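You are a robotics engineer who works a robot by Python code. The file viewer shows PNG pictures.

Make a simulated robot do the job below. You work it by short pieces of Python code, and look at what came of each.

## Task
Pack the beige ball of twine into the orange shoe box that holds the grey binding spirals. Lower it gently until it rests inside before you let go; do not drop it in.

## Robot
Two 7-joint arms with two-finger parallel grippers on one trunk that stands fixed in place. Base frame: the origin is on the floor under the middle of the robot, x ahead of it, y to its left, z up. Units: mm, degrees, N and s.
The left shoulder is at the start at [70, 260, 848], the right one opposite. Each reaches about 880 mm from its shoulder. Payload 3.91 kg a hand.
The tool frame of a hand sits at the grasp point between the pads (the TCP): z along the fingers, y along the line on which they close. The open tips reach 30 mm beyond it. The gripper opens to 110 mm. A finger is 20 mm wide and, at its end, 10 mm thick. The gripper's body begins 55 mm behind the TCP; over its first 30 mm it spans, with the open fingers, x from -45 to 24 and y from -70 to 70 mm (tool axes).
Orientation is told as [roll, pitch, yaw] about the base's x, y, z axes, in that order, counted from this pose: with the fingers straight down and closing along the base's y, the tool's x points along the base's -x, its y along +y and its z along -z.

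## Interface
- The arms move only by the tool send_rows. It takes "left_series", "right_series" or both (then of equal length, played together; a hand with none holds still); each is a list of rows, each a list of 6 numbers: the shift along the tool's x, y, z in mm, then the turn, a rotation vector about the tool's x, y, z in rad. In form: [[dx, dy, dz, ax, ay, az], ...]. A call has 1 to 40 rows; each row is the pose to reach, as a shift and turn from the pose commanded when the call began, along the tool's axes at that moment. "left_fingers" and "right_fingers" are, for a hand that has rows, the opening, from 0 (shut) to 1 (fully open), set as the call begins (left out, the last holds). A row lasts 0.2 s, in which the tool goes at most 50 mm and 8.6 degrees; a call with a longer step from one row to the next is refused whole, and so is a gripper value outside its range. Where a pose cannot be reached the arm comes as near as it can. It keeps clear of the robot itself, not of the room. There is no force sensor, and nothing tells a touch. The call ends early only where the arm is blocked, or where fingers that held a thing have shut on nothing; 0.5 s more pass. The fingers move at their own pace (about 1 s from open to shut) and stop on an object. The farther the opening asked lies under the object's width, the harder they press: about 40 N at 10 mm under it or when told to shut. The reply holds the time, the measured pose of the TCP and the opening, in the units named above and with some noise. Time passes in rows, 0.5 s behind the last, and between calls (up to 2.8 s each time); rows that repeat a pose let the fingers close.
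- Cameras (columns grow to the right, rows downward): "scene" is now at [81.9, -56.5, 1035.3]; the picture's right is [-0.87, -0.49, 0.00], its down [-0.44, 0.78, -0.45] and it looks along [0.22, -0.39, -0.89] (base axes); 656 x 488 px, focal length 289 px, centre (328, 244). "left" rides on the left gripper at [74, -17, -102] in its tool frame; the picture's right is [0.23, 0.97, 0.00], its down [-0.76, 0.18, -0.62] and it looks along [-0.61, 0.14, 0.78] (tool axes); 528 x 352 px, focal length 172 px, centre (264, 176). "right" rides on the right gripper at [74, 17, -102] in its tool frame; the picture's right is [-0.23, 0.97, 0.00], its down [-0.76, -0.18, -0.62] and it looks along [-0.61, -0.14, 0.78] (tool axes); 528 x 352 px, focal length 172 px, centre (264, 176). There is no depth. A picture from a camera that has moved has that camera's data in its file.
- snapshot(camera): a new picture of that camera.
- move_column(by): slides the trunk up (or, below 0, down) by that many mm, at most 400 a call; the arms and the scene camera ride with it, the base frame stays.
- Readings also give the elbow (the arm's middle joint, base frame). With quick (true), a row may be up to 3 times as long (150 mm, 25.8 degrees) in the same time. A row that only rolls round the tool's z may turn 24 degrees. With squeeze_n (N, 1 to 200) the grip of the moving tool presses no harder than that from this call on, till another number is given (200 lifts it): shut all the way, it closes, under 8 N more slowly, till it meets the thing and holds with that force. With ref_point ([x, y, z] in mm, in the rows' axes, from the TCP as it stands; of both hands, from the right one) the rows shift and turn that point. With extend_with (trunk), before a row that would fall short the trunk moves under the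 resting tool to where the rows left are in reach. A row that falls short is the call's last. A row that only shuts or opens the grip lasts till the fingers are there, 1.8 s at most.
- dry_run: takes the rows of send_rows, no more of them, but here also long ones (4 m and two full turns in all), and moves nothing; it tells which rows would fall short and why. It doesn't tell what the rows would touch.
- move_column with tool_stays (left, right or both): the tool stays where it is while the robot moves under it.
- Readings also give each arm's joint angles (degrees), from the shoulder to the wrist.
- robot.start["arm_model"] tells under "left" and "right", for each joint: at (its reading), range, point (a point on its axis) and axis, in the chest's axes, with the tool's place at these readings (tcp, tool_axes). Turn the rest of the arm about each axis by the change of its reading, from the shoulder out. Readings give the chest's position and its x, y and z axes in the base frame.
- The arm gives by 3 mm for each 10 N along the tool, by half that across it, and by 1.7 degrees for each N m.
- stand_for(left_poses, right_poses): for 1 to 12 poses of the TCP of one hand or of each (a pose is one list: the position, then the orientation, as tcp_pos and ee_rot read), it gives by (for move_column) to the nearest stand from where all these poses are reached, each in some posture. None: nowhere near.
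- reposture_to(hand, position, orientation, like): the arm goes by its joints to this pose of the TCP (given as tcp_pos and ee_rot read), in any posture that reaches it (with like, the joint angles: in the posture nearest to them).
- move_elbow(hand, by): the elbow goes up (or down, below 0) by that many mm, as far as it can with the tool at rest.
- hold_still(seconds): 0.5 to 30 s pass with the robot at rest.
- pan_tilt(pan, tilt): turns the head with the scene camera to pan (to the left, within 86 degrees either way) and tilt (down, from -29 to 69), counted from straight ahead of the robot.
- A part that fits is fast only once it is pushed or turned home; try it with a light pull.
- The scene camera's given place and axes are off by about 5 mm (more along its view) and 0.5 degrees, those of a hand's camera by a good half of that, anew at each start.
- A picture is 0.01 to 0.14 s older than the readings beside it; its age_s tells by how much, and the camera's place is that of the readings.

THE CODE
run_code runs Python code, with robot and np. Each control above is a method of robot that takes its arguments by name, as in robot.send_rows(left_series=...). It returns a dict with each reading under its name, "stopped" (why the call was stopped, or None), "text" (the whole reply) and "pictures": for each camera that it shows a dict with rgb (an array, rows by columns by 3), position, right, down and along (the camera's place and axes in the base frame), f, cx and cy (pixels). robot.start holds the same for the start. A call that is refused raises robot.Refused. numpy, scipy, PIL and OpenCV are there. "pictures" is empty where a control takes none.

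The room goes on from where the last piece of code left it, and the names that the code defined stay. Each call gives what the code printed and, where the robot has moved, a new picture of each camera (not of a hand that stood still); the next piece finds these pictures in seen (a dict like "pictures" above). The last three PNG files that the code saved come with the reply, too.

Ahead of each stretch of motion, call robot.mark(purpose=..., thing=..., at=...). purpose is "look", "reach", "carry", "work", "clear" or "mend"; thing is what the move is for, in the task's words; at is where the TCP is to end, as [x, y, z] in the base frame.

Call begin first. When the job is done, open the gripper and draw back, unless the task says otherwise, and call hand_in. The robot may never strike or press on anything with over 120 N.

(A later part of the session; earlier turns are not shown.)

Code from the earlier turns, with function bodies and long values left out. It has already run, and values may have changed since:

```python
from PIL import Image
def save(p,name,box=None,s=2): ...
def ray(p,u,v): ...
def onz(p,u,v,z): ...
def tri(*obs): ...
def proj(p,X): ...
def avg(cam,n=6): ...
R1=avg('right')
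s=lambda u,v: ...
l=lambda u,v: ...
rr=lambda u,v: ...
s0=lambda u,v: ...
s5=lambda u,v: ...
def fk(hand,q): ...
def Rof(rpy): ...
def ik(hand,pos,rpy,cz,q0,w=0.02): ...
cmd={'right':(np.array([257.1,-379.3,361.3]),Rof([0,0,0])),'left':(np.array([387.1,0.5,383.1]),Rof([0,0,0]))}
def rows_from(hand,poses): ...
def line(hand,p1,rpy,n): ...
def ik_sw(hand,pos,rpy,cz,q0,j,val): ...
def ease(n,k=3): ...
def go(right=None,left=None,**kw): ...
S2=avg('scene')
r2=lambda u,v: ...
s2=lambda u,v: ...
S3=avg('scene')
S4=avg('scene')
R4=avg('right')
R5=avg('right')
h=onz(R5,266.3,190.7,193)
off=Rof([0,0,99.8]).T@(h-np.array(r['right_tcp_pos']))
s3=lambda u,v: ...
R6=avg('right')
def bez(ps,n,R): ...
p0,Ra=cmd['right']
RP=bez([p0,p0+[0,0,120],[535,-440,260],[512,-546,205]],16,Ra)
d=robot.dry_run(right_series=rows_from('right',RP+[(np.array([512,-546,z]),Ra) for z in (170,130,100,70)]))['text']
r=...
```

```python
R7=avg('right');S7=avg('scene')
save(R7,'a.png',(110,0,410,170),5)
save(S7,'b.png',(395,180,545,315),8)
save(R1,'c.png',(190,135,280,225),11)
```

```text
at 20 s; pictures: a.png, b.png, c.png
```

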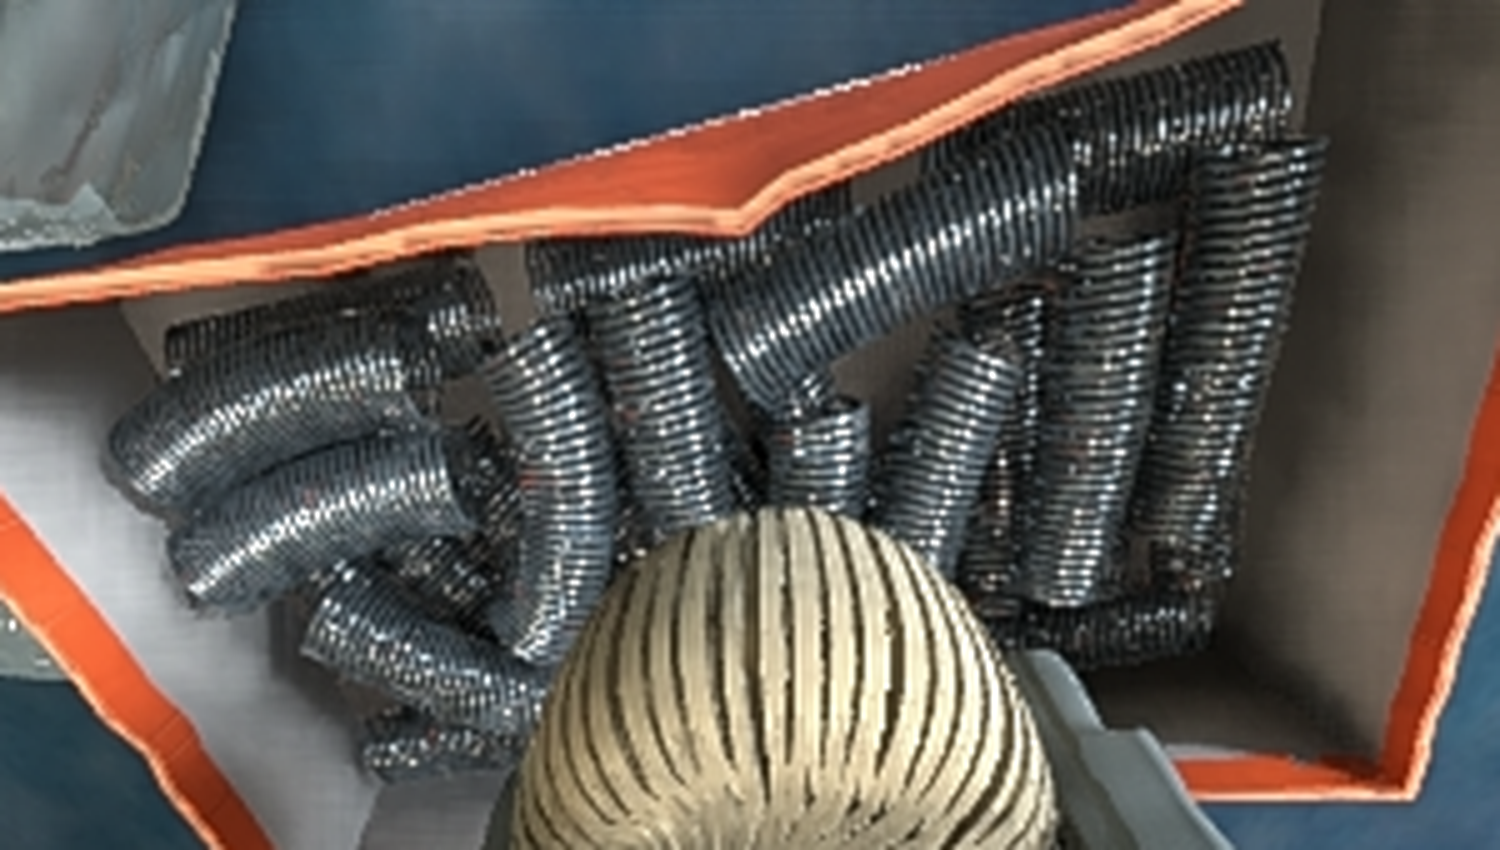

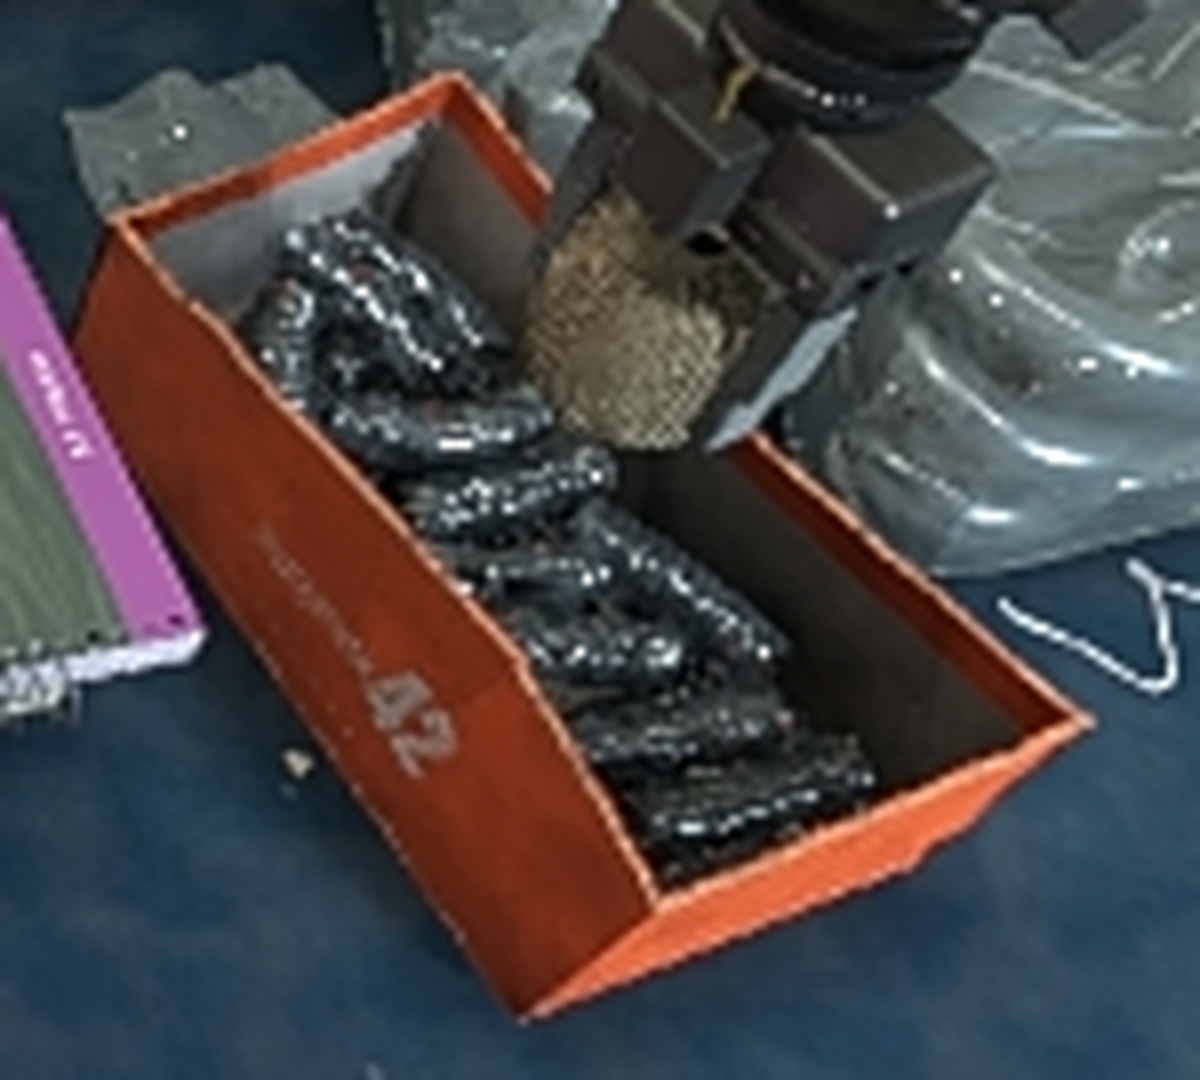

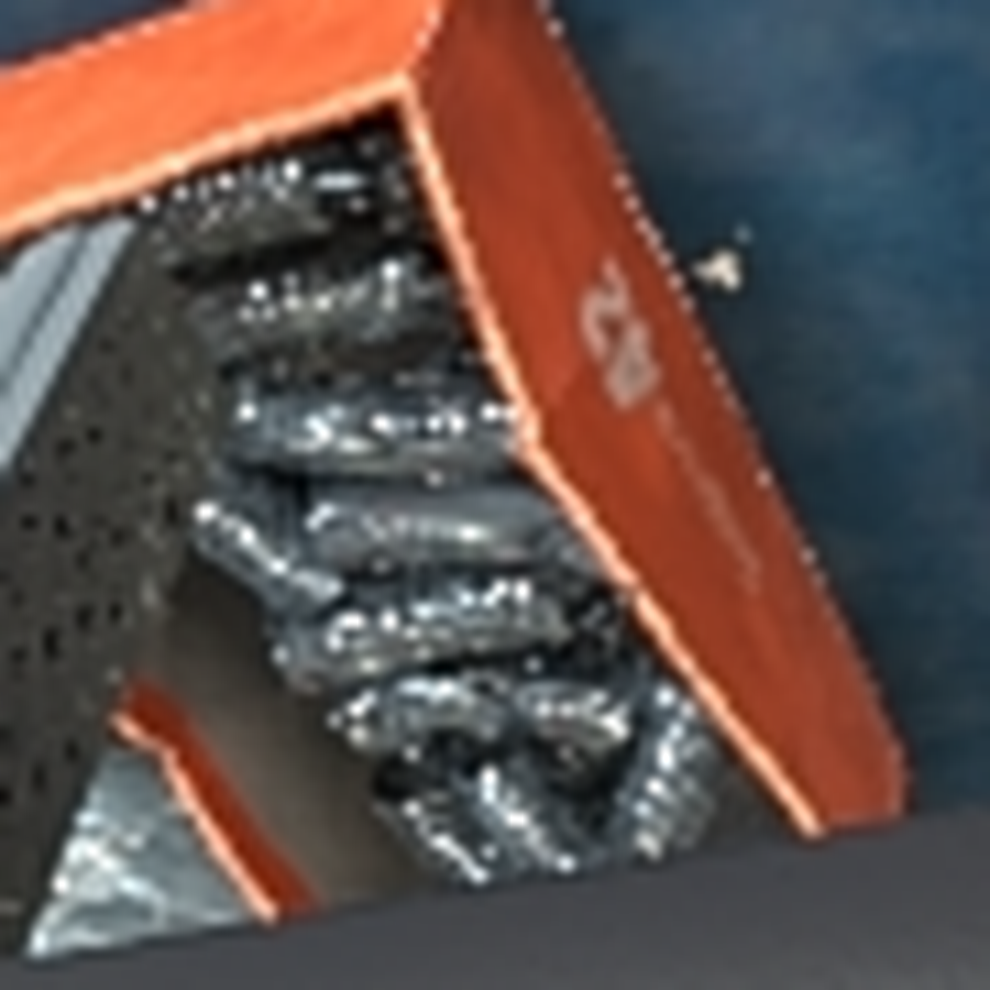

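```python
r7=lambda u,v:(R7,110+u/5,v/5);s7=lambda u,v:(S7,395+u/8,180+v/8)
for n,a,b in (('A near',(1260,150),(862,765)),('B',(1125,243),(782,712)),('C',(985,350),(672,655)),('D',(820,410),(603,578)),('E',(640,290),(605,465)),('F',(532,338),(548,412)),('diag near',(1072,195),(775,655)),('diag far',(745,355),(590,520)),('kink',(745,225),(728,408)),('near left',(1416,798),(659,908))):
    print(n,tri(r7(*a),s7(*b)))
print('far right',tri((R7,59,64),s7(453,72)),'far left',tri((R7,172,193),s7(112,220)))
for z in (35,45):
    for n,a,b in (('A',(1165,350),(1278,365)),('B',(1042,420),(1145,425)),('C',(885,470),(985,490)),('D',(770,470),(870,470)),('E',(622,450),(720,435)),('F',(525,480),(615,480))):
        pa,pb=onz(*r7(*a),z),onz(*r7(*b),z);print(z,n,(pa+pb)/2,round(np.linalg.norm(pa-pb),1))
import cv2
def ortho(p,z,x0=320,x1=720,y0=-680,y1=-420,k=2):
    X,Y=np.meshgrid(np.arange(x0,x1,1/k),np.arange(y1,y0,-1/k));D=np.stack([X,Y,np.full_like(X,z)],-1)-p['position']
    zz=D@p['along'];u=p['cx']+p['f']*(D@p['right'])/zz-.5;v=p['cy']+p['f']*(D@p['down'])/zz-.5
    im=cv2.remap(np.asarray(p['rgb']).astype('uint8'),u.astype('f4'),v.astype('f4'),cv2.INTER_CUBIC)
    for x in range(350,720,50):
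        for y in range(-650,-420,50): cv2.circle(im,(int((x-x0)*k),int((y1-y)*k)),3,(255,255,0) if (x,y)!=(500,-550) else (255,0,0),-1)
    return im
Image.fromarray(np.vstack([np.hstack([ortho(R7,42),ortho(S7,42)]),np.hstack([ortho(R1,42),ortho(S2,42)])])).save('a.png')
```

```text
A near (array([ 390.4, -625.9,   48. ]), [2.9, 2.9])
B (array([ 418.2, -610.1,   48.6]), [2.9, 2.9])
C (array([ 451. , -587.8,   45.9]), [0.7, 0.7])
D (array([ 491.4, -578.2,   48. ]), [3.9, 3.9])
E (array([ 536.8, -606.5,   51.6]), [2.1, 2.1])
F (array([ 565.7, -597.7,   52.9]), [1.5, 1.5])
diag near (array([ 436.4, -618.5,   55.5]), [0.4, 0.4])
diag far (array([ 514.1, -589.9,   47.8]), [0.1, 0.1])
kink (array([ 511.3, -617.7,  114.2]), [0.9, 0.9])
near left (array([ 337.3, -483.5,  109.8]), [0.7, 0.7])
far right (array([ 708.1, -613.8,  105.3]), [0.6, 0.6]) far left (array([ 664.7, -436.3,  107.7]), [0.4, 0.4])
35 A [ 384.6 -580.6   35. ] 32.2
35 B [ 416.6 -566.4   35. ] 29.6
35 C [ 460.6 -553.5   35. ] 30.7
35 D [ 494.6 -558.2   35. ] 29.3
35 E [ 537.3 -567.9   35. ] 28.8
35 F [ 568.3 -559.5   35. ] 26.6
45 A [ 389.  -582.2   45. ] 31.0
45 B [ 419.9 -568.5   45. ] 28.5
45 C [ 462.3 -556.1   45. ] 29.6
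45 D [ 495.  -560.5   45. ] 28.3
45 E [ 536.2 -569.9   45. ] 27.7
45 F [ 566.  -561.8   45. ] 25.6
at 20 s; pictures: a.png
```

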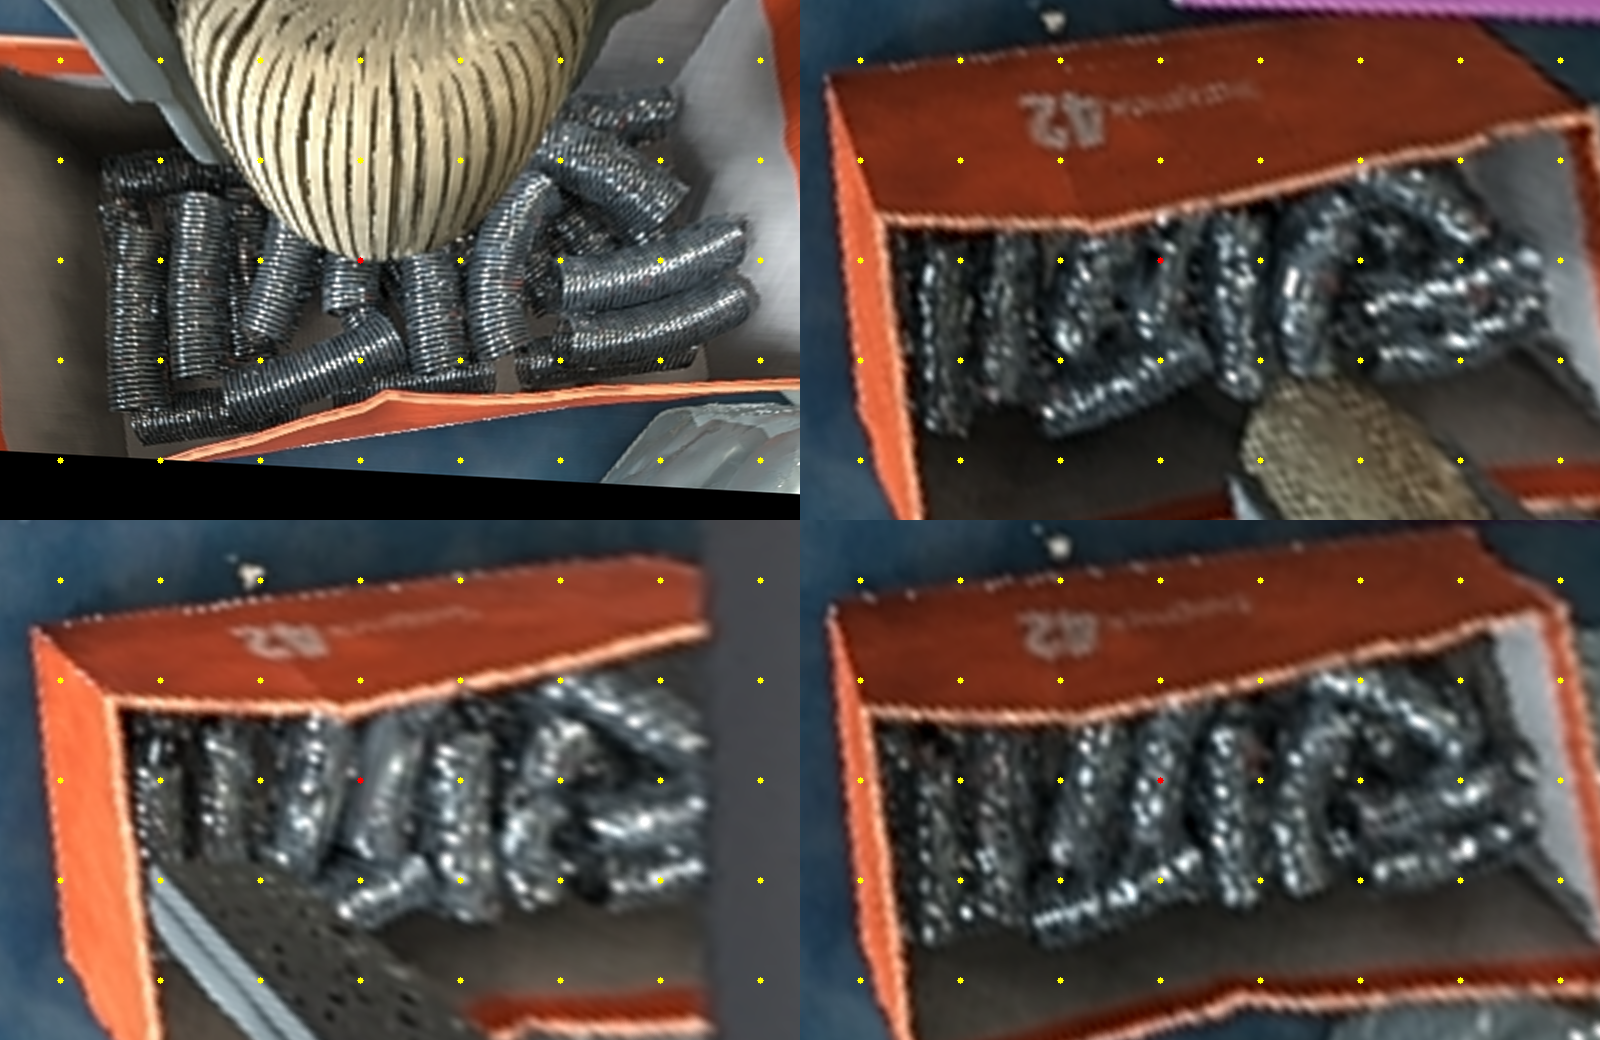

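```python
RP=line('right',[516,-542,118],[0,0,100],8)
robot.mark(purpose='carry',thing='beige ball of twine',at=[516,-542,106])
r=go(RP);print(r['stopped'],r['text'])
R8=avg('right');S8=avg('scene')
save(R8,'a.png',(60,0,460,230),3.5)
save(S8,'b.png',(395,180,545,315),8)
def ballshift(a,b):
    g=lambda p:cv2.cvtColor(np.asarray(p['rgb']).astype('uint8'),cv2.COLOR_RGB2GRAY).astype('f4')
    A=g(a)[120:200,232:302];m=cv2.matchTemplate(g(b)[100:220,212:322],A,cv2.TM_CCOEFF_NORMED)
    j,i=np.unravel_index(m.argmax(),m.shape);sp=lambda a,b,c:0.5*(a-c)/(a-2*b+c)
    return round(float(i-20+sp(*m[j,i-1:i+2])),2),round(float(j-20+sp(*m[j-1:j+2,i])),2),round(float(m.max()),2)
print(ballshift(R6,R7),ballshift(R6,R8))
```

```text
None time_s: 22.0
left_tcp_pos: [559.8, 177.7, 464.7]
left_ee_rot: [-0.6, -60.0, -9.6]
left_grip_width: 110.3
left_joint angles: [27.1, 2.1, -15.8, 133.3, 11.6, -99.2, -1.9]
left_elbow: [270.2, 266.8, 284.5]
right_tcp_pos: [511.8, -542.0, 118.1]
right_ee_rot: [0.1, 0.0, 100.1]
right_grip_width: 71.7
right_joint angles: [74.2, 50.0, -116.0, 60.6, -51.6, 8.5, 5.9]
right_elbow: [319.8, -530.1, 522.9]
right joints allow a turn about the tool's z of: [190.0, -190.0]
trunk travel left (down, up): [-118.0, 822.0]
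chest position: [0.3, -0.7, 607.3]
chest axes: [[1.0, 0.0, -0.0002], [0.0, 1.0, 0.0002], [0.0002, -0.0002, 1.0]]
head pan, tilt: [-15.0, 54.9]
(-0.01, -0.0, 0.95) (-0.01, 0.01, 0.95)
at 22 s; pictures: scene, right, a.png, b.png
```

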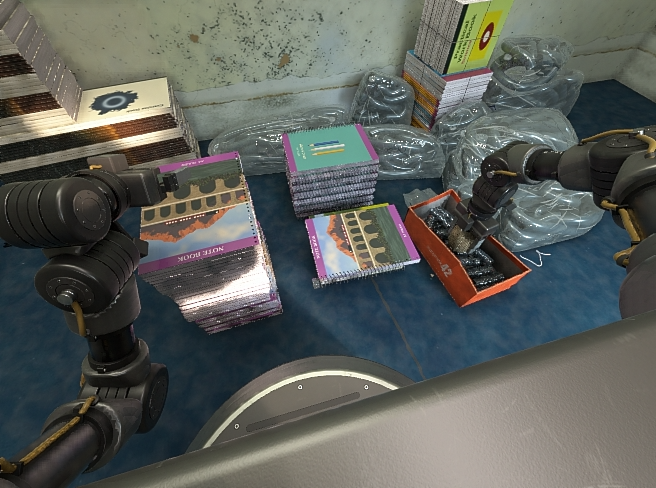

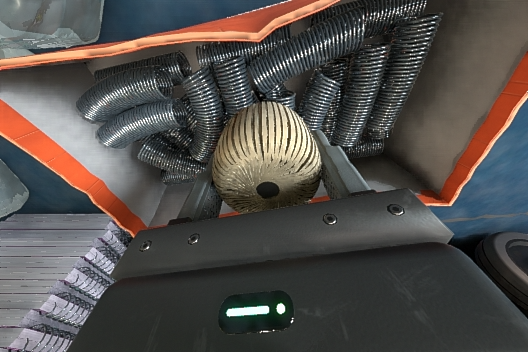

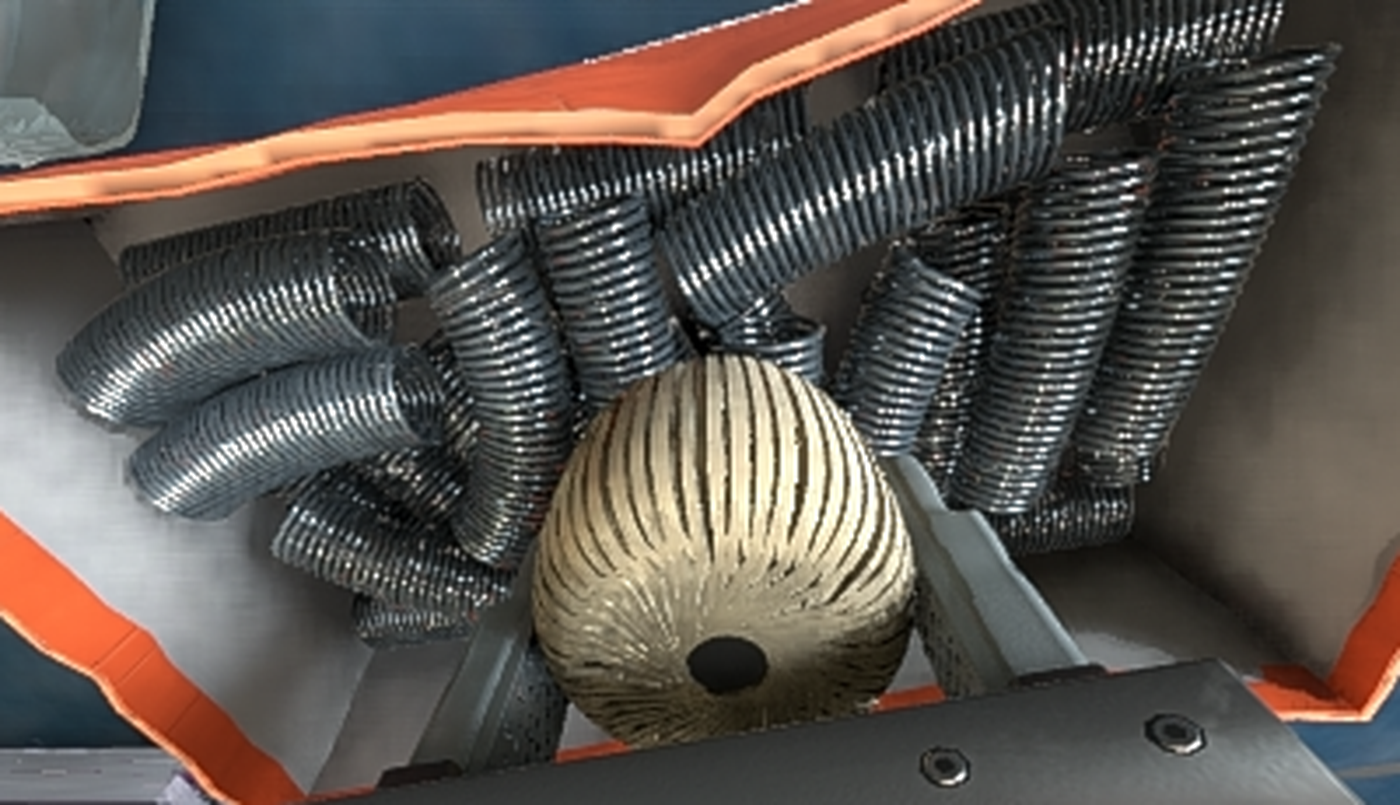

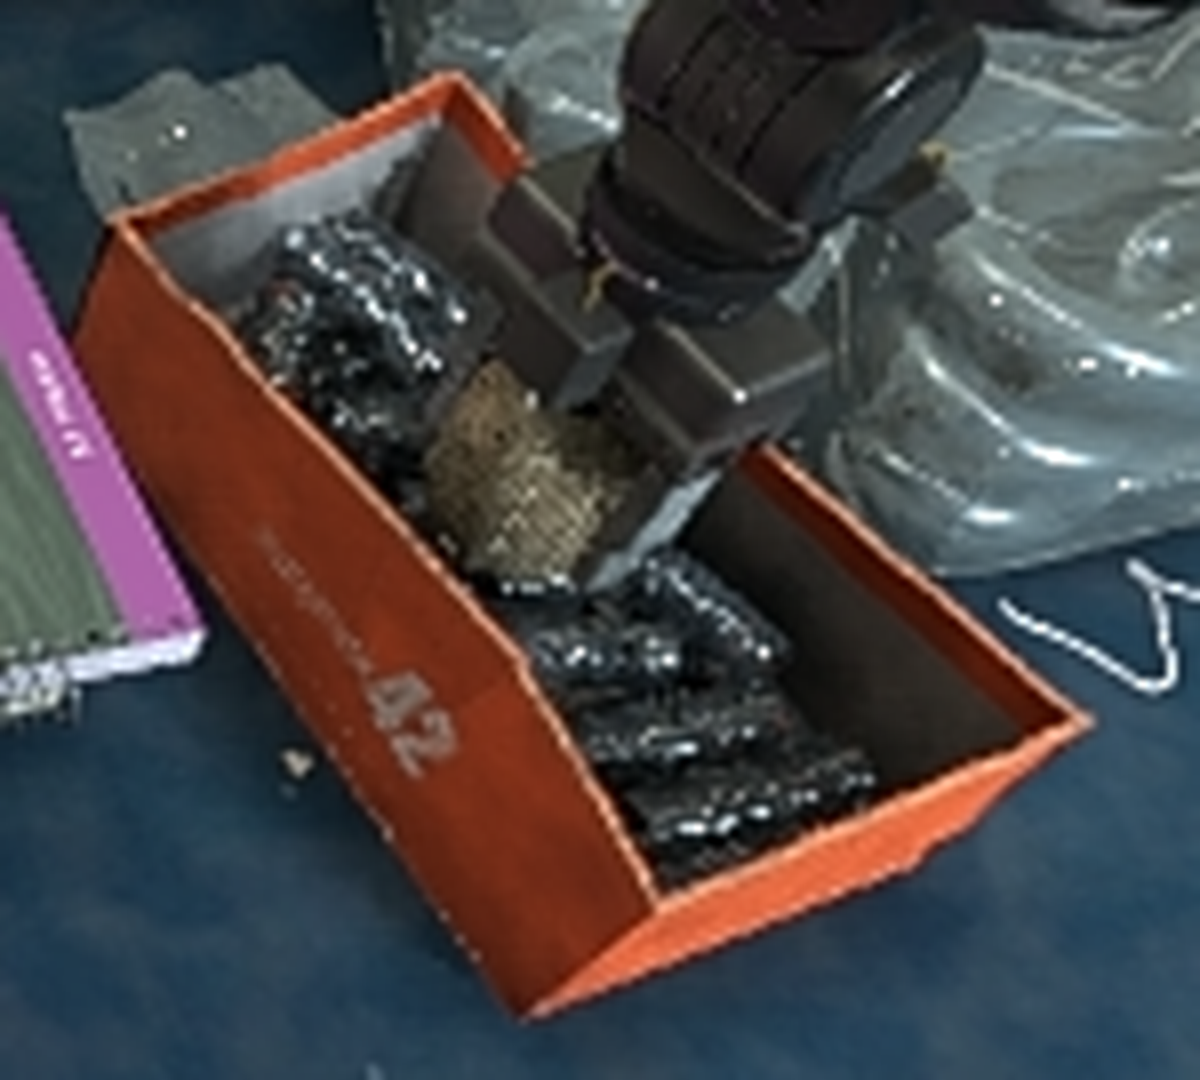

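```python
r8=lambda u,v:(R8,60+u/3.5,v/3.5)
for n,a,b in (('A corner',(1327,140),(1340,46)),('B corner',(1174,235),(1160,155)),('C corner',(1022,365),(982,292)),('F corner',(493,352),(432,285)),('G corner',(303,650),(275,548)),('H end',(105,455),(57,368)),('I end',(168,550),(128,470)),('floor corner',(118,300),(88,220)),('near left',(1416,798),(1368,718))):
    print(n,tri(r7(*a),r8(*b)))
for n,a,b in (('A near',(1255,68),(862,765)),('B',(1100,165),(782,712)),('C',(938,275),(672,655)),('D',(775,328),(603,578)),('E',(590,208),(605,465)),('F',(478,260),(548,412))):
    print(n,tri(r8(*a),s7(*b)))
for z in (35,42,50):
    print(z,[round(float(np.linalg.norm(onz(*r8(*a),z)-onz(*r8(*b),z))),1) for a,b in (((555,300),(668,285)),((985,340),(1108,340)),((850,370),(953,385)))])
```

```text
A corner (array([ 377.5, -625.2,   46.9]), [0.3, 0.3])
B corner (array([ 409.2, -609.2,   49.1]), [0.1, 0.1])
C corner (array([ 441.4, -582.8,   44.7]), [0.5, 0.5])
F corner (array([ 571.2, -596.8,   75.7]), [0.4, 0.4])
G corner (array([ 657.7, -519.9,   52.5]), [1.0, 1.0])
H end (array([ 692.2, -577. ,   48.3]), [1.0, 1.0])
I end (array([ 677. , -554. ,   62.9]), [0.0, 0.0])
floor corner (array([ 695.6, -608.5,    7.4]), [0.1, 0.1])
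near left (array([ 334.2, -481.3,  106.7]), [0.3, 0.3])
A near (array([ 390.7, -625.6,   46.9]), [3.6, 3.6])
B (array([ 418.5, -610.2,   47.4]), [3.4, 3.4])
C (array([ 452.3, -587.9,   44.7]), [1.7, 1.7])
D (array([ 492.1, -579.1,   46.7]), [4.0, 4.0])
E (array([ 537.3, -607.2,   50.8]), [2.1, 2.1])
F (array([ 566.1, -598.1,   52.7]), [1.7, 1.7])
35 [31.7, 35.5, 31.9]
42 [30.5, 34.1, 30.7]
50 [29.1, 32.6, 29.4]
at 22 s; pictures: none, as the robot has not moved
```

```python
robot.mark(purpose='carry',thing='beige ball of twine',at=[516,-542,105])
for z,n in ((107,5),(104,2),(101,2)):
    r=go(line('right',[517,-542,z],[0,0,100],n))
    p=avg('right',3);bs=ballshift(R8,p);lag=r['right_tcp_pos'][2]-z
    print(z,r['stopped'],r['right_tcp_pos'],r['right_ee_rot'],r['right_grip_width'],round(lag,1),bs)
    if r['stopped'] or lag>1.2 or np.hypot(bs[0],bs[1])>0.4: break
R9=p
```

```text
107 None [516.5, -542.8, 105.8] [0.1, 0.0, 100.1] 71.7 -1.2 (-0.0, 0.01, 1.0)
104 None [516.7, -544.0, 106.3] [0.1, -0.1, 100.2] 71.7 2.3 (-0.0, -0.0, 1.0)
at 25 s; pictures: scene, right
```

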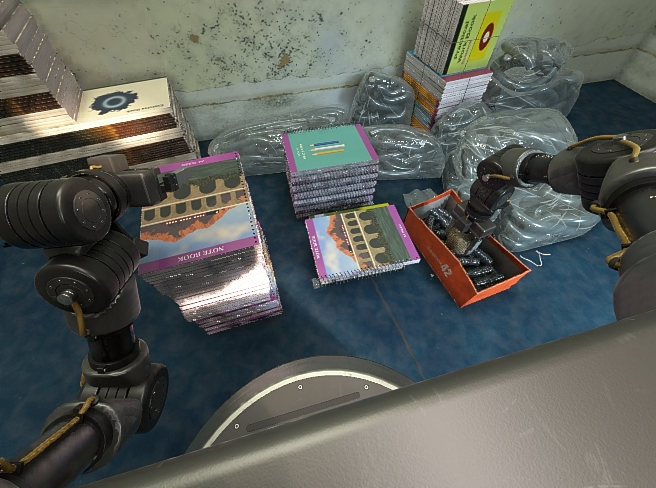

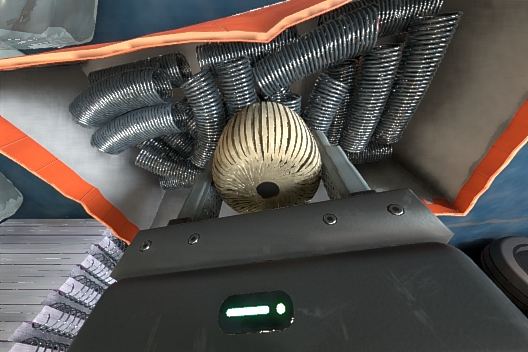

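```python
print(r['right_joint angles'],r['chest position'])
z=100
r=go(line('right',[517,-542,z],[0,0,100],3))
p=avg('right',4);bs=ballshift(R8,p);lag=r['right_tcp_pos'][2]-z
print(z,r['stopped'],r['right_tcp_pos'],r['right_ee_rot'],r['right_grip_width'],round(lag,1),bs,r['right_joint angles'],r['chest position'])
R10=p
```

```text
[72.5, 48.1, -116.1, 56.7, -50.5, 10.1, 4.9] [0.1, -0.5, 607.4]
100 None [518.9, -543.2, 104.9] [0.2, 0.1, 100.2] 71.7 4.9 (-0.08, -0.3, 0.96) [72.3, 47.6, -116.1, 56.0, -50.5, 10.2, 4.8] [-0.2, -0.1, 607.5]
at 25 s; pictures: scene
```

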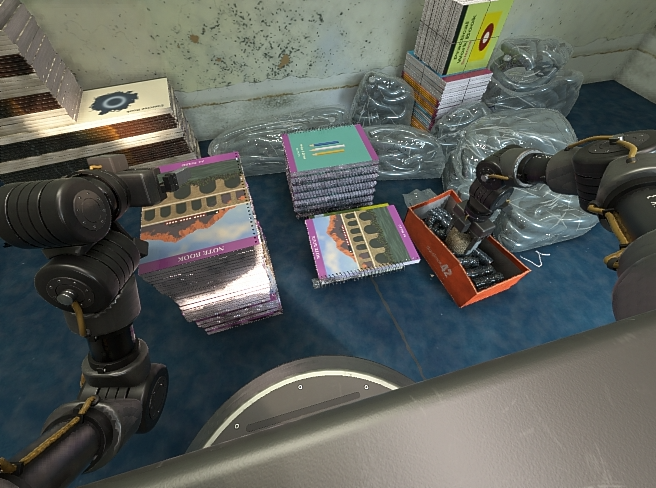

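```python
robot.mark(purpose='clear',thing='beige ball of twine',at=[517,-542,103])
r=go(line('right',[517,-542,102.5],[0,0,100],2),right_fingers=0.9)
print(r['stopped'],r['right_tcp_pos'],r['right_grip_width'])
R11=avg('right',4);print(ballshift(R10,R11));save(R11,'a.png',(60,0,460,230),3.5)
```

```text
None [515.4, -542.4, 102.3] 98.9
(-4.82, 1.49, 0.83)
at 26 s; pictures: scene, right, a.png
```

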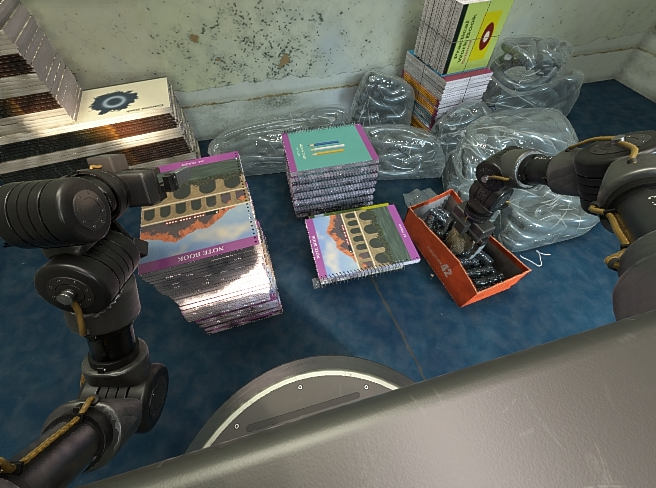

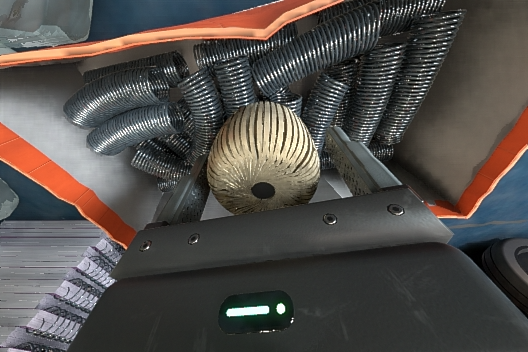

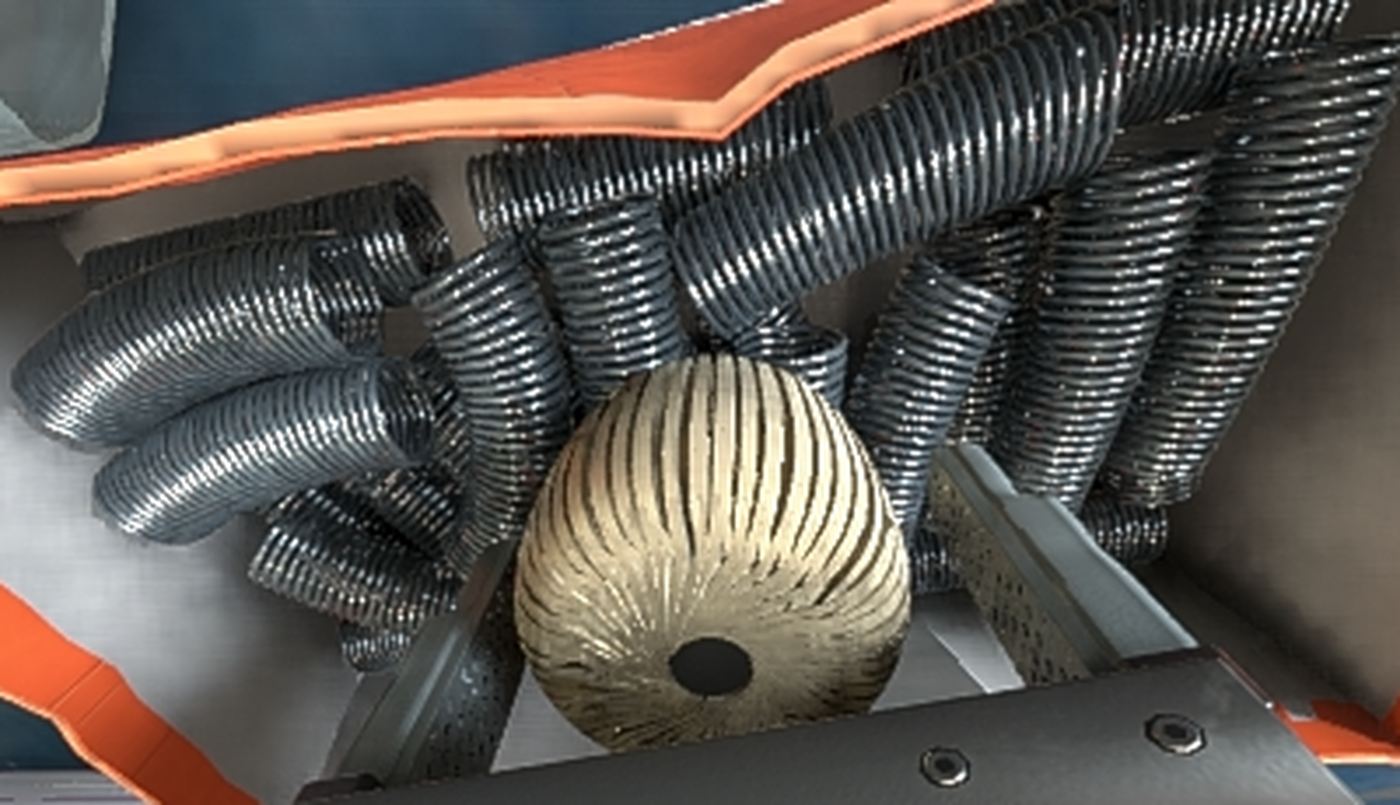

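```python
RP=line('right',[518,-542,280],[0,0,100],8)
d=robot.dry_run(right_series=rows_from('right',RP))['text'];print(d)
if 'short' not in d:
    robot.mark(purpose='clear',thing='beige ball of twine',at=[518,-542,280])
    r=go(RP,right_fingers=1.0);print(r['stopped'],r['right_tcp_pos'],r['right_grip_width'])
    S9=avg('scene');R12=avg('right')
    save(S9,'a.png',(280,110,560,320),4.5);save(S3,'b.png',(280,110,560,320),4.5)
```

```text
every row is in reach
None [518.2, -542.4, 279.9] 109.7
at 28 s; pictures: scene, right, a.png, b.png
```

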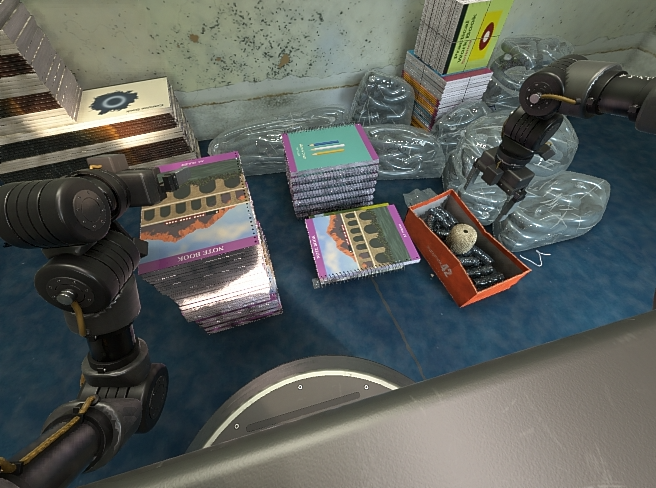

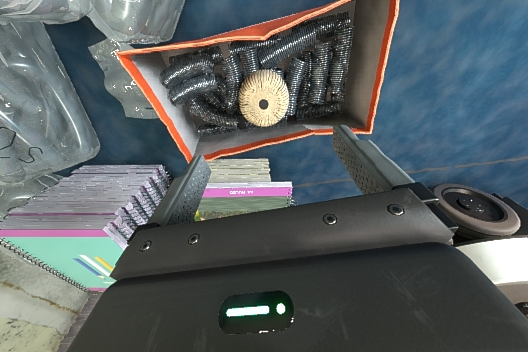

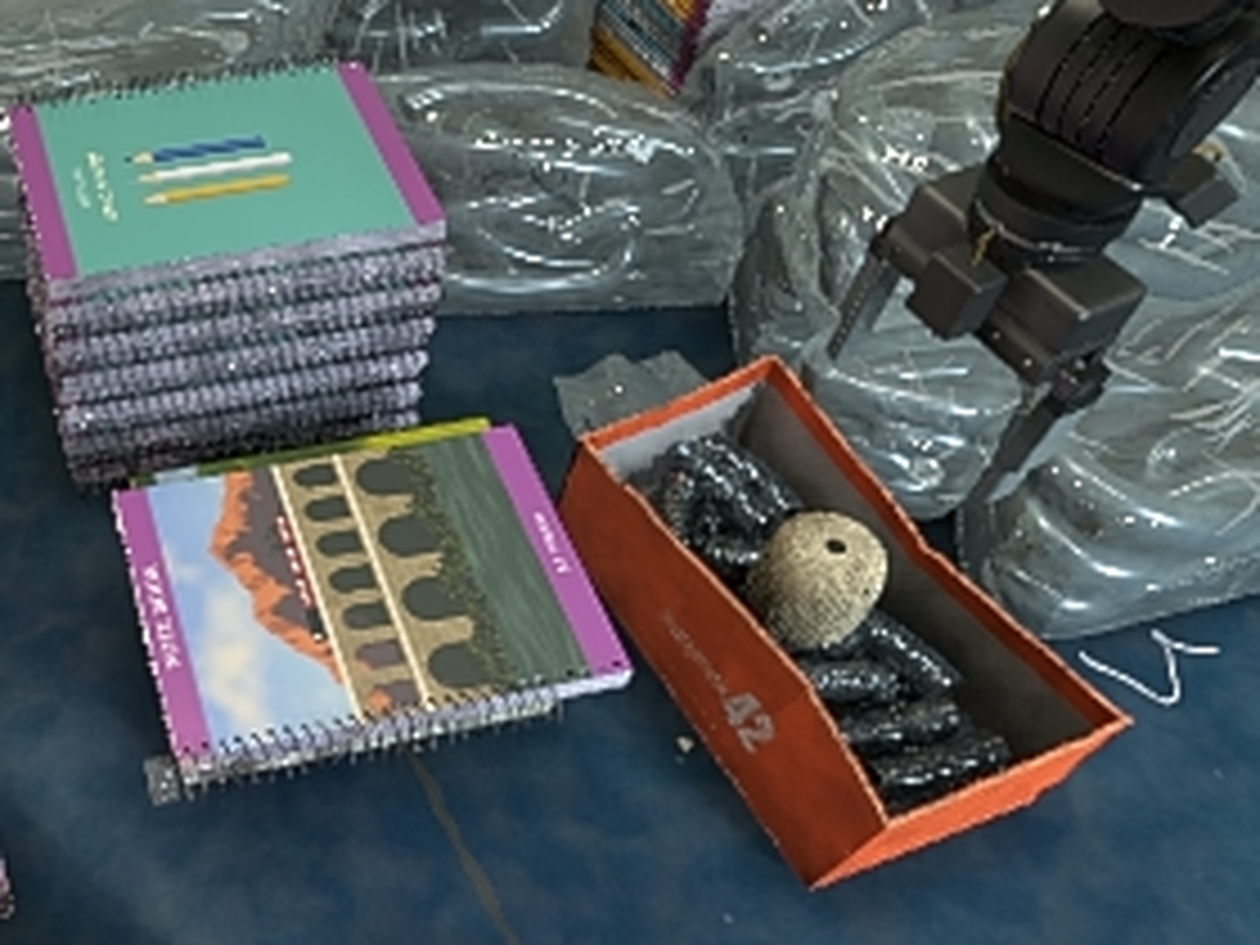

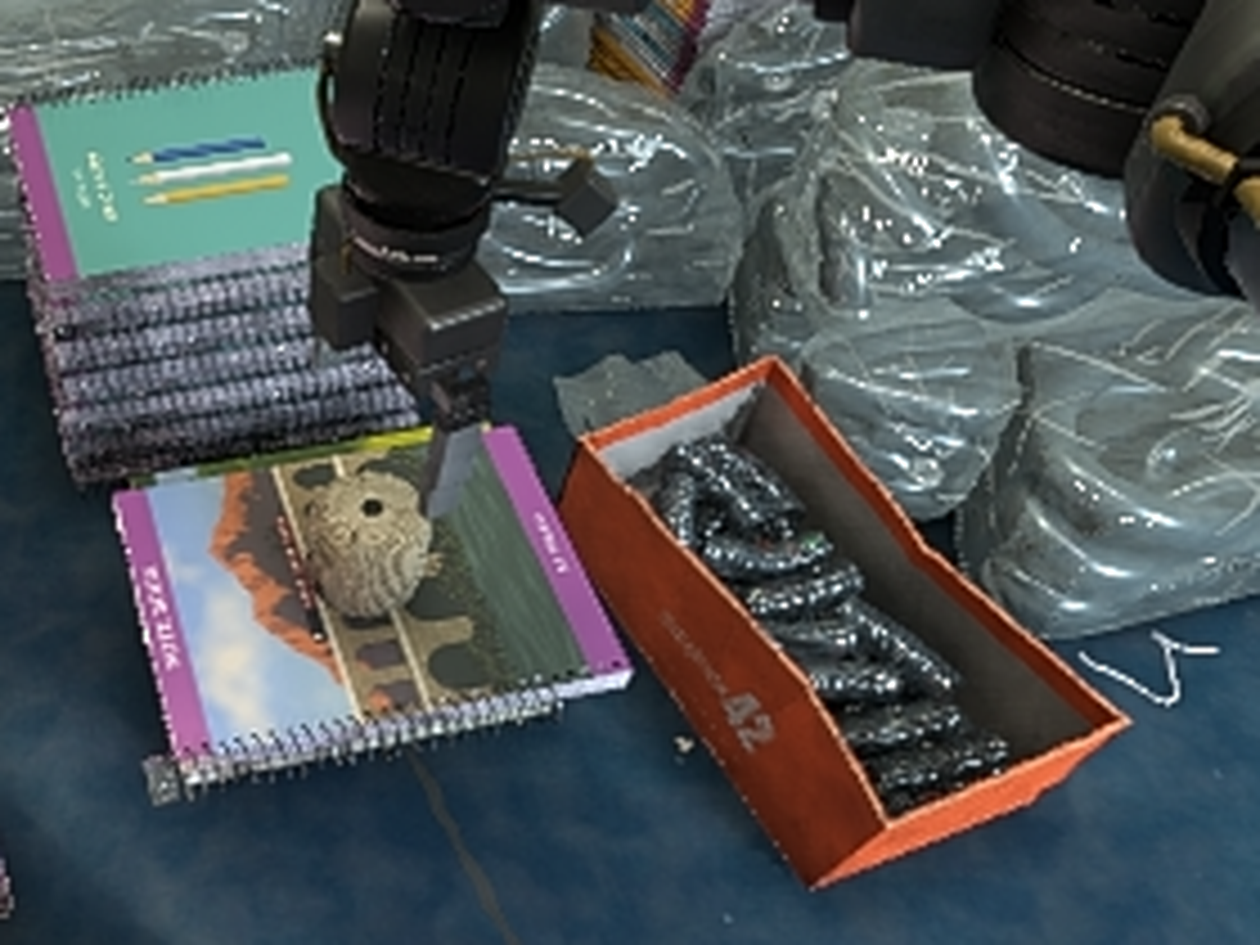

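Request:
hand_in()

```text
Handed in.
```

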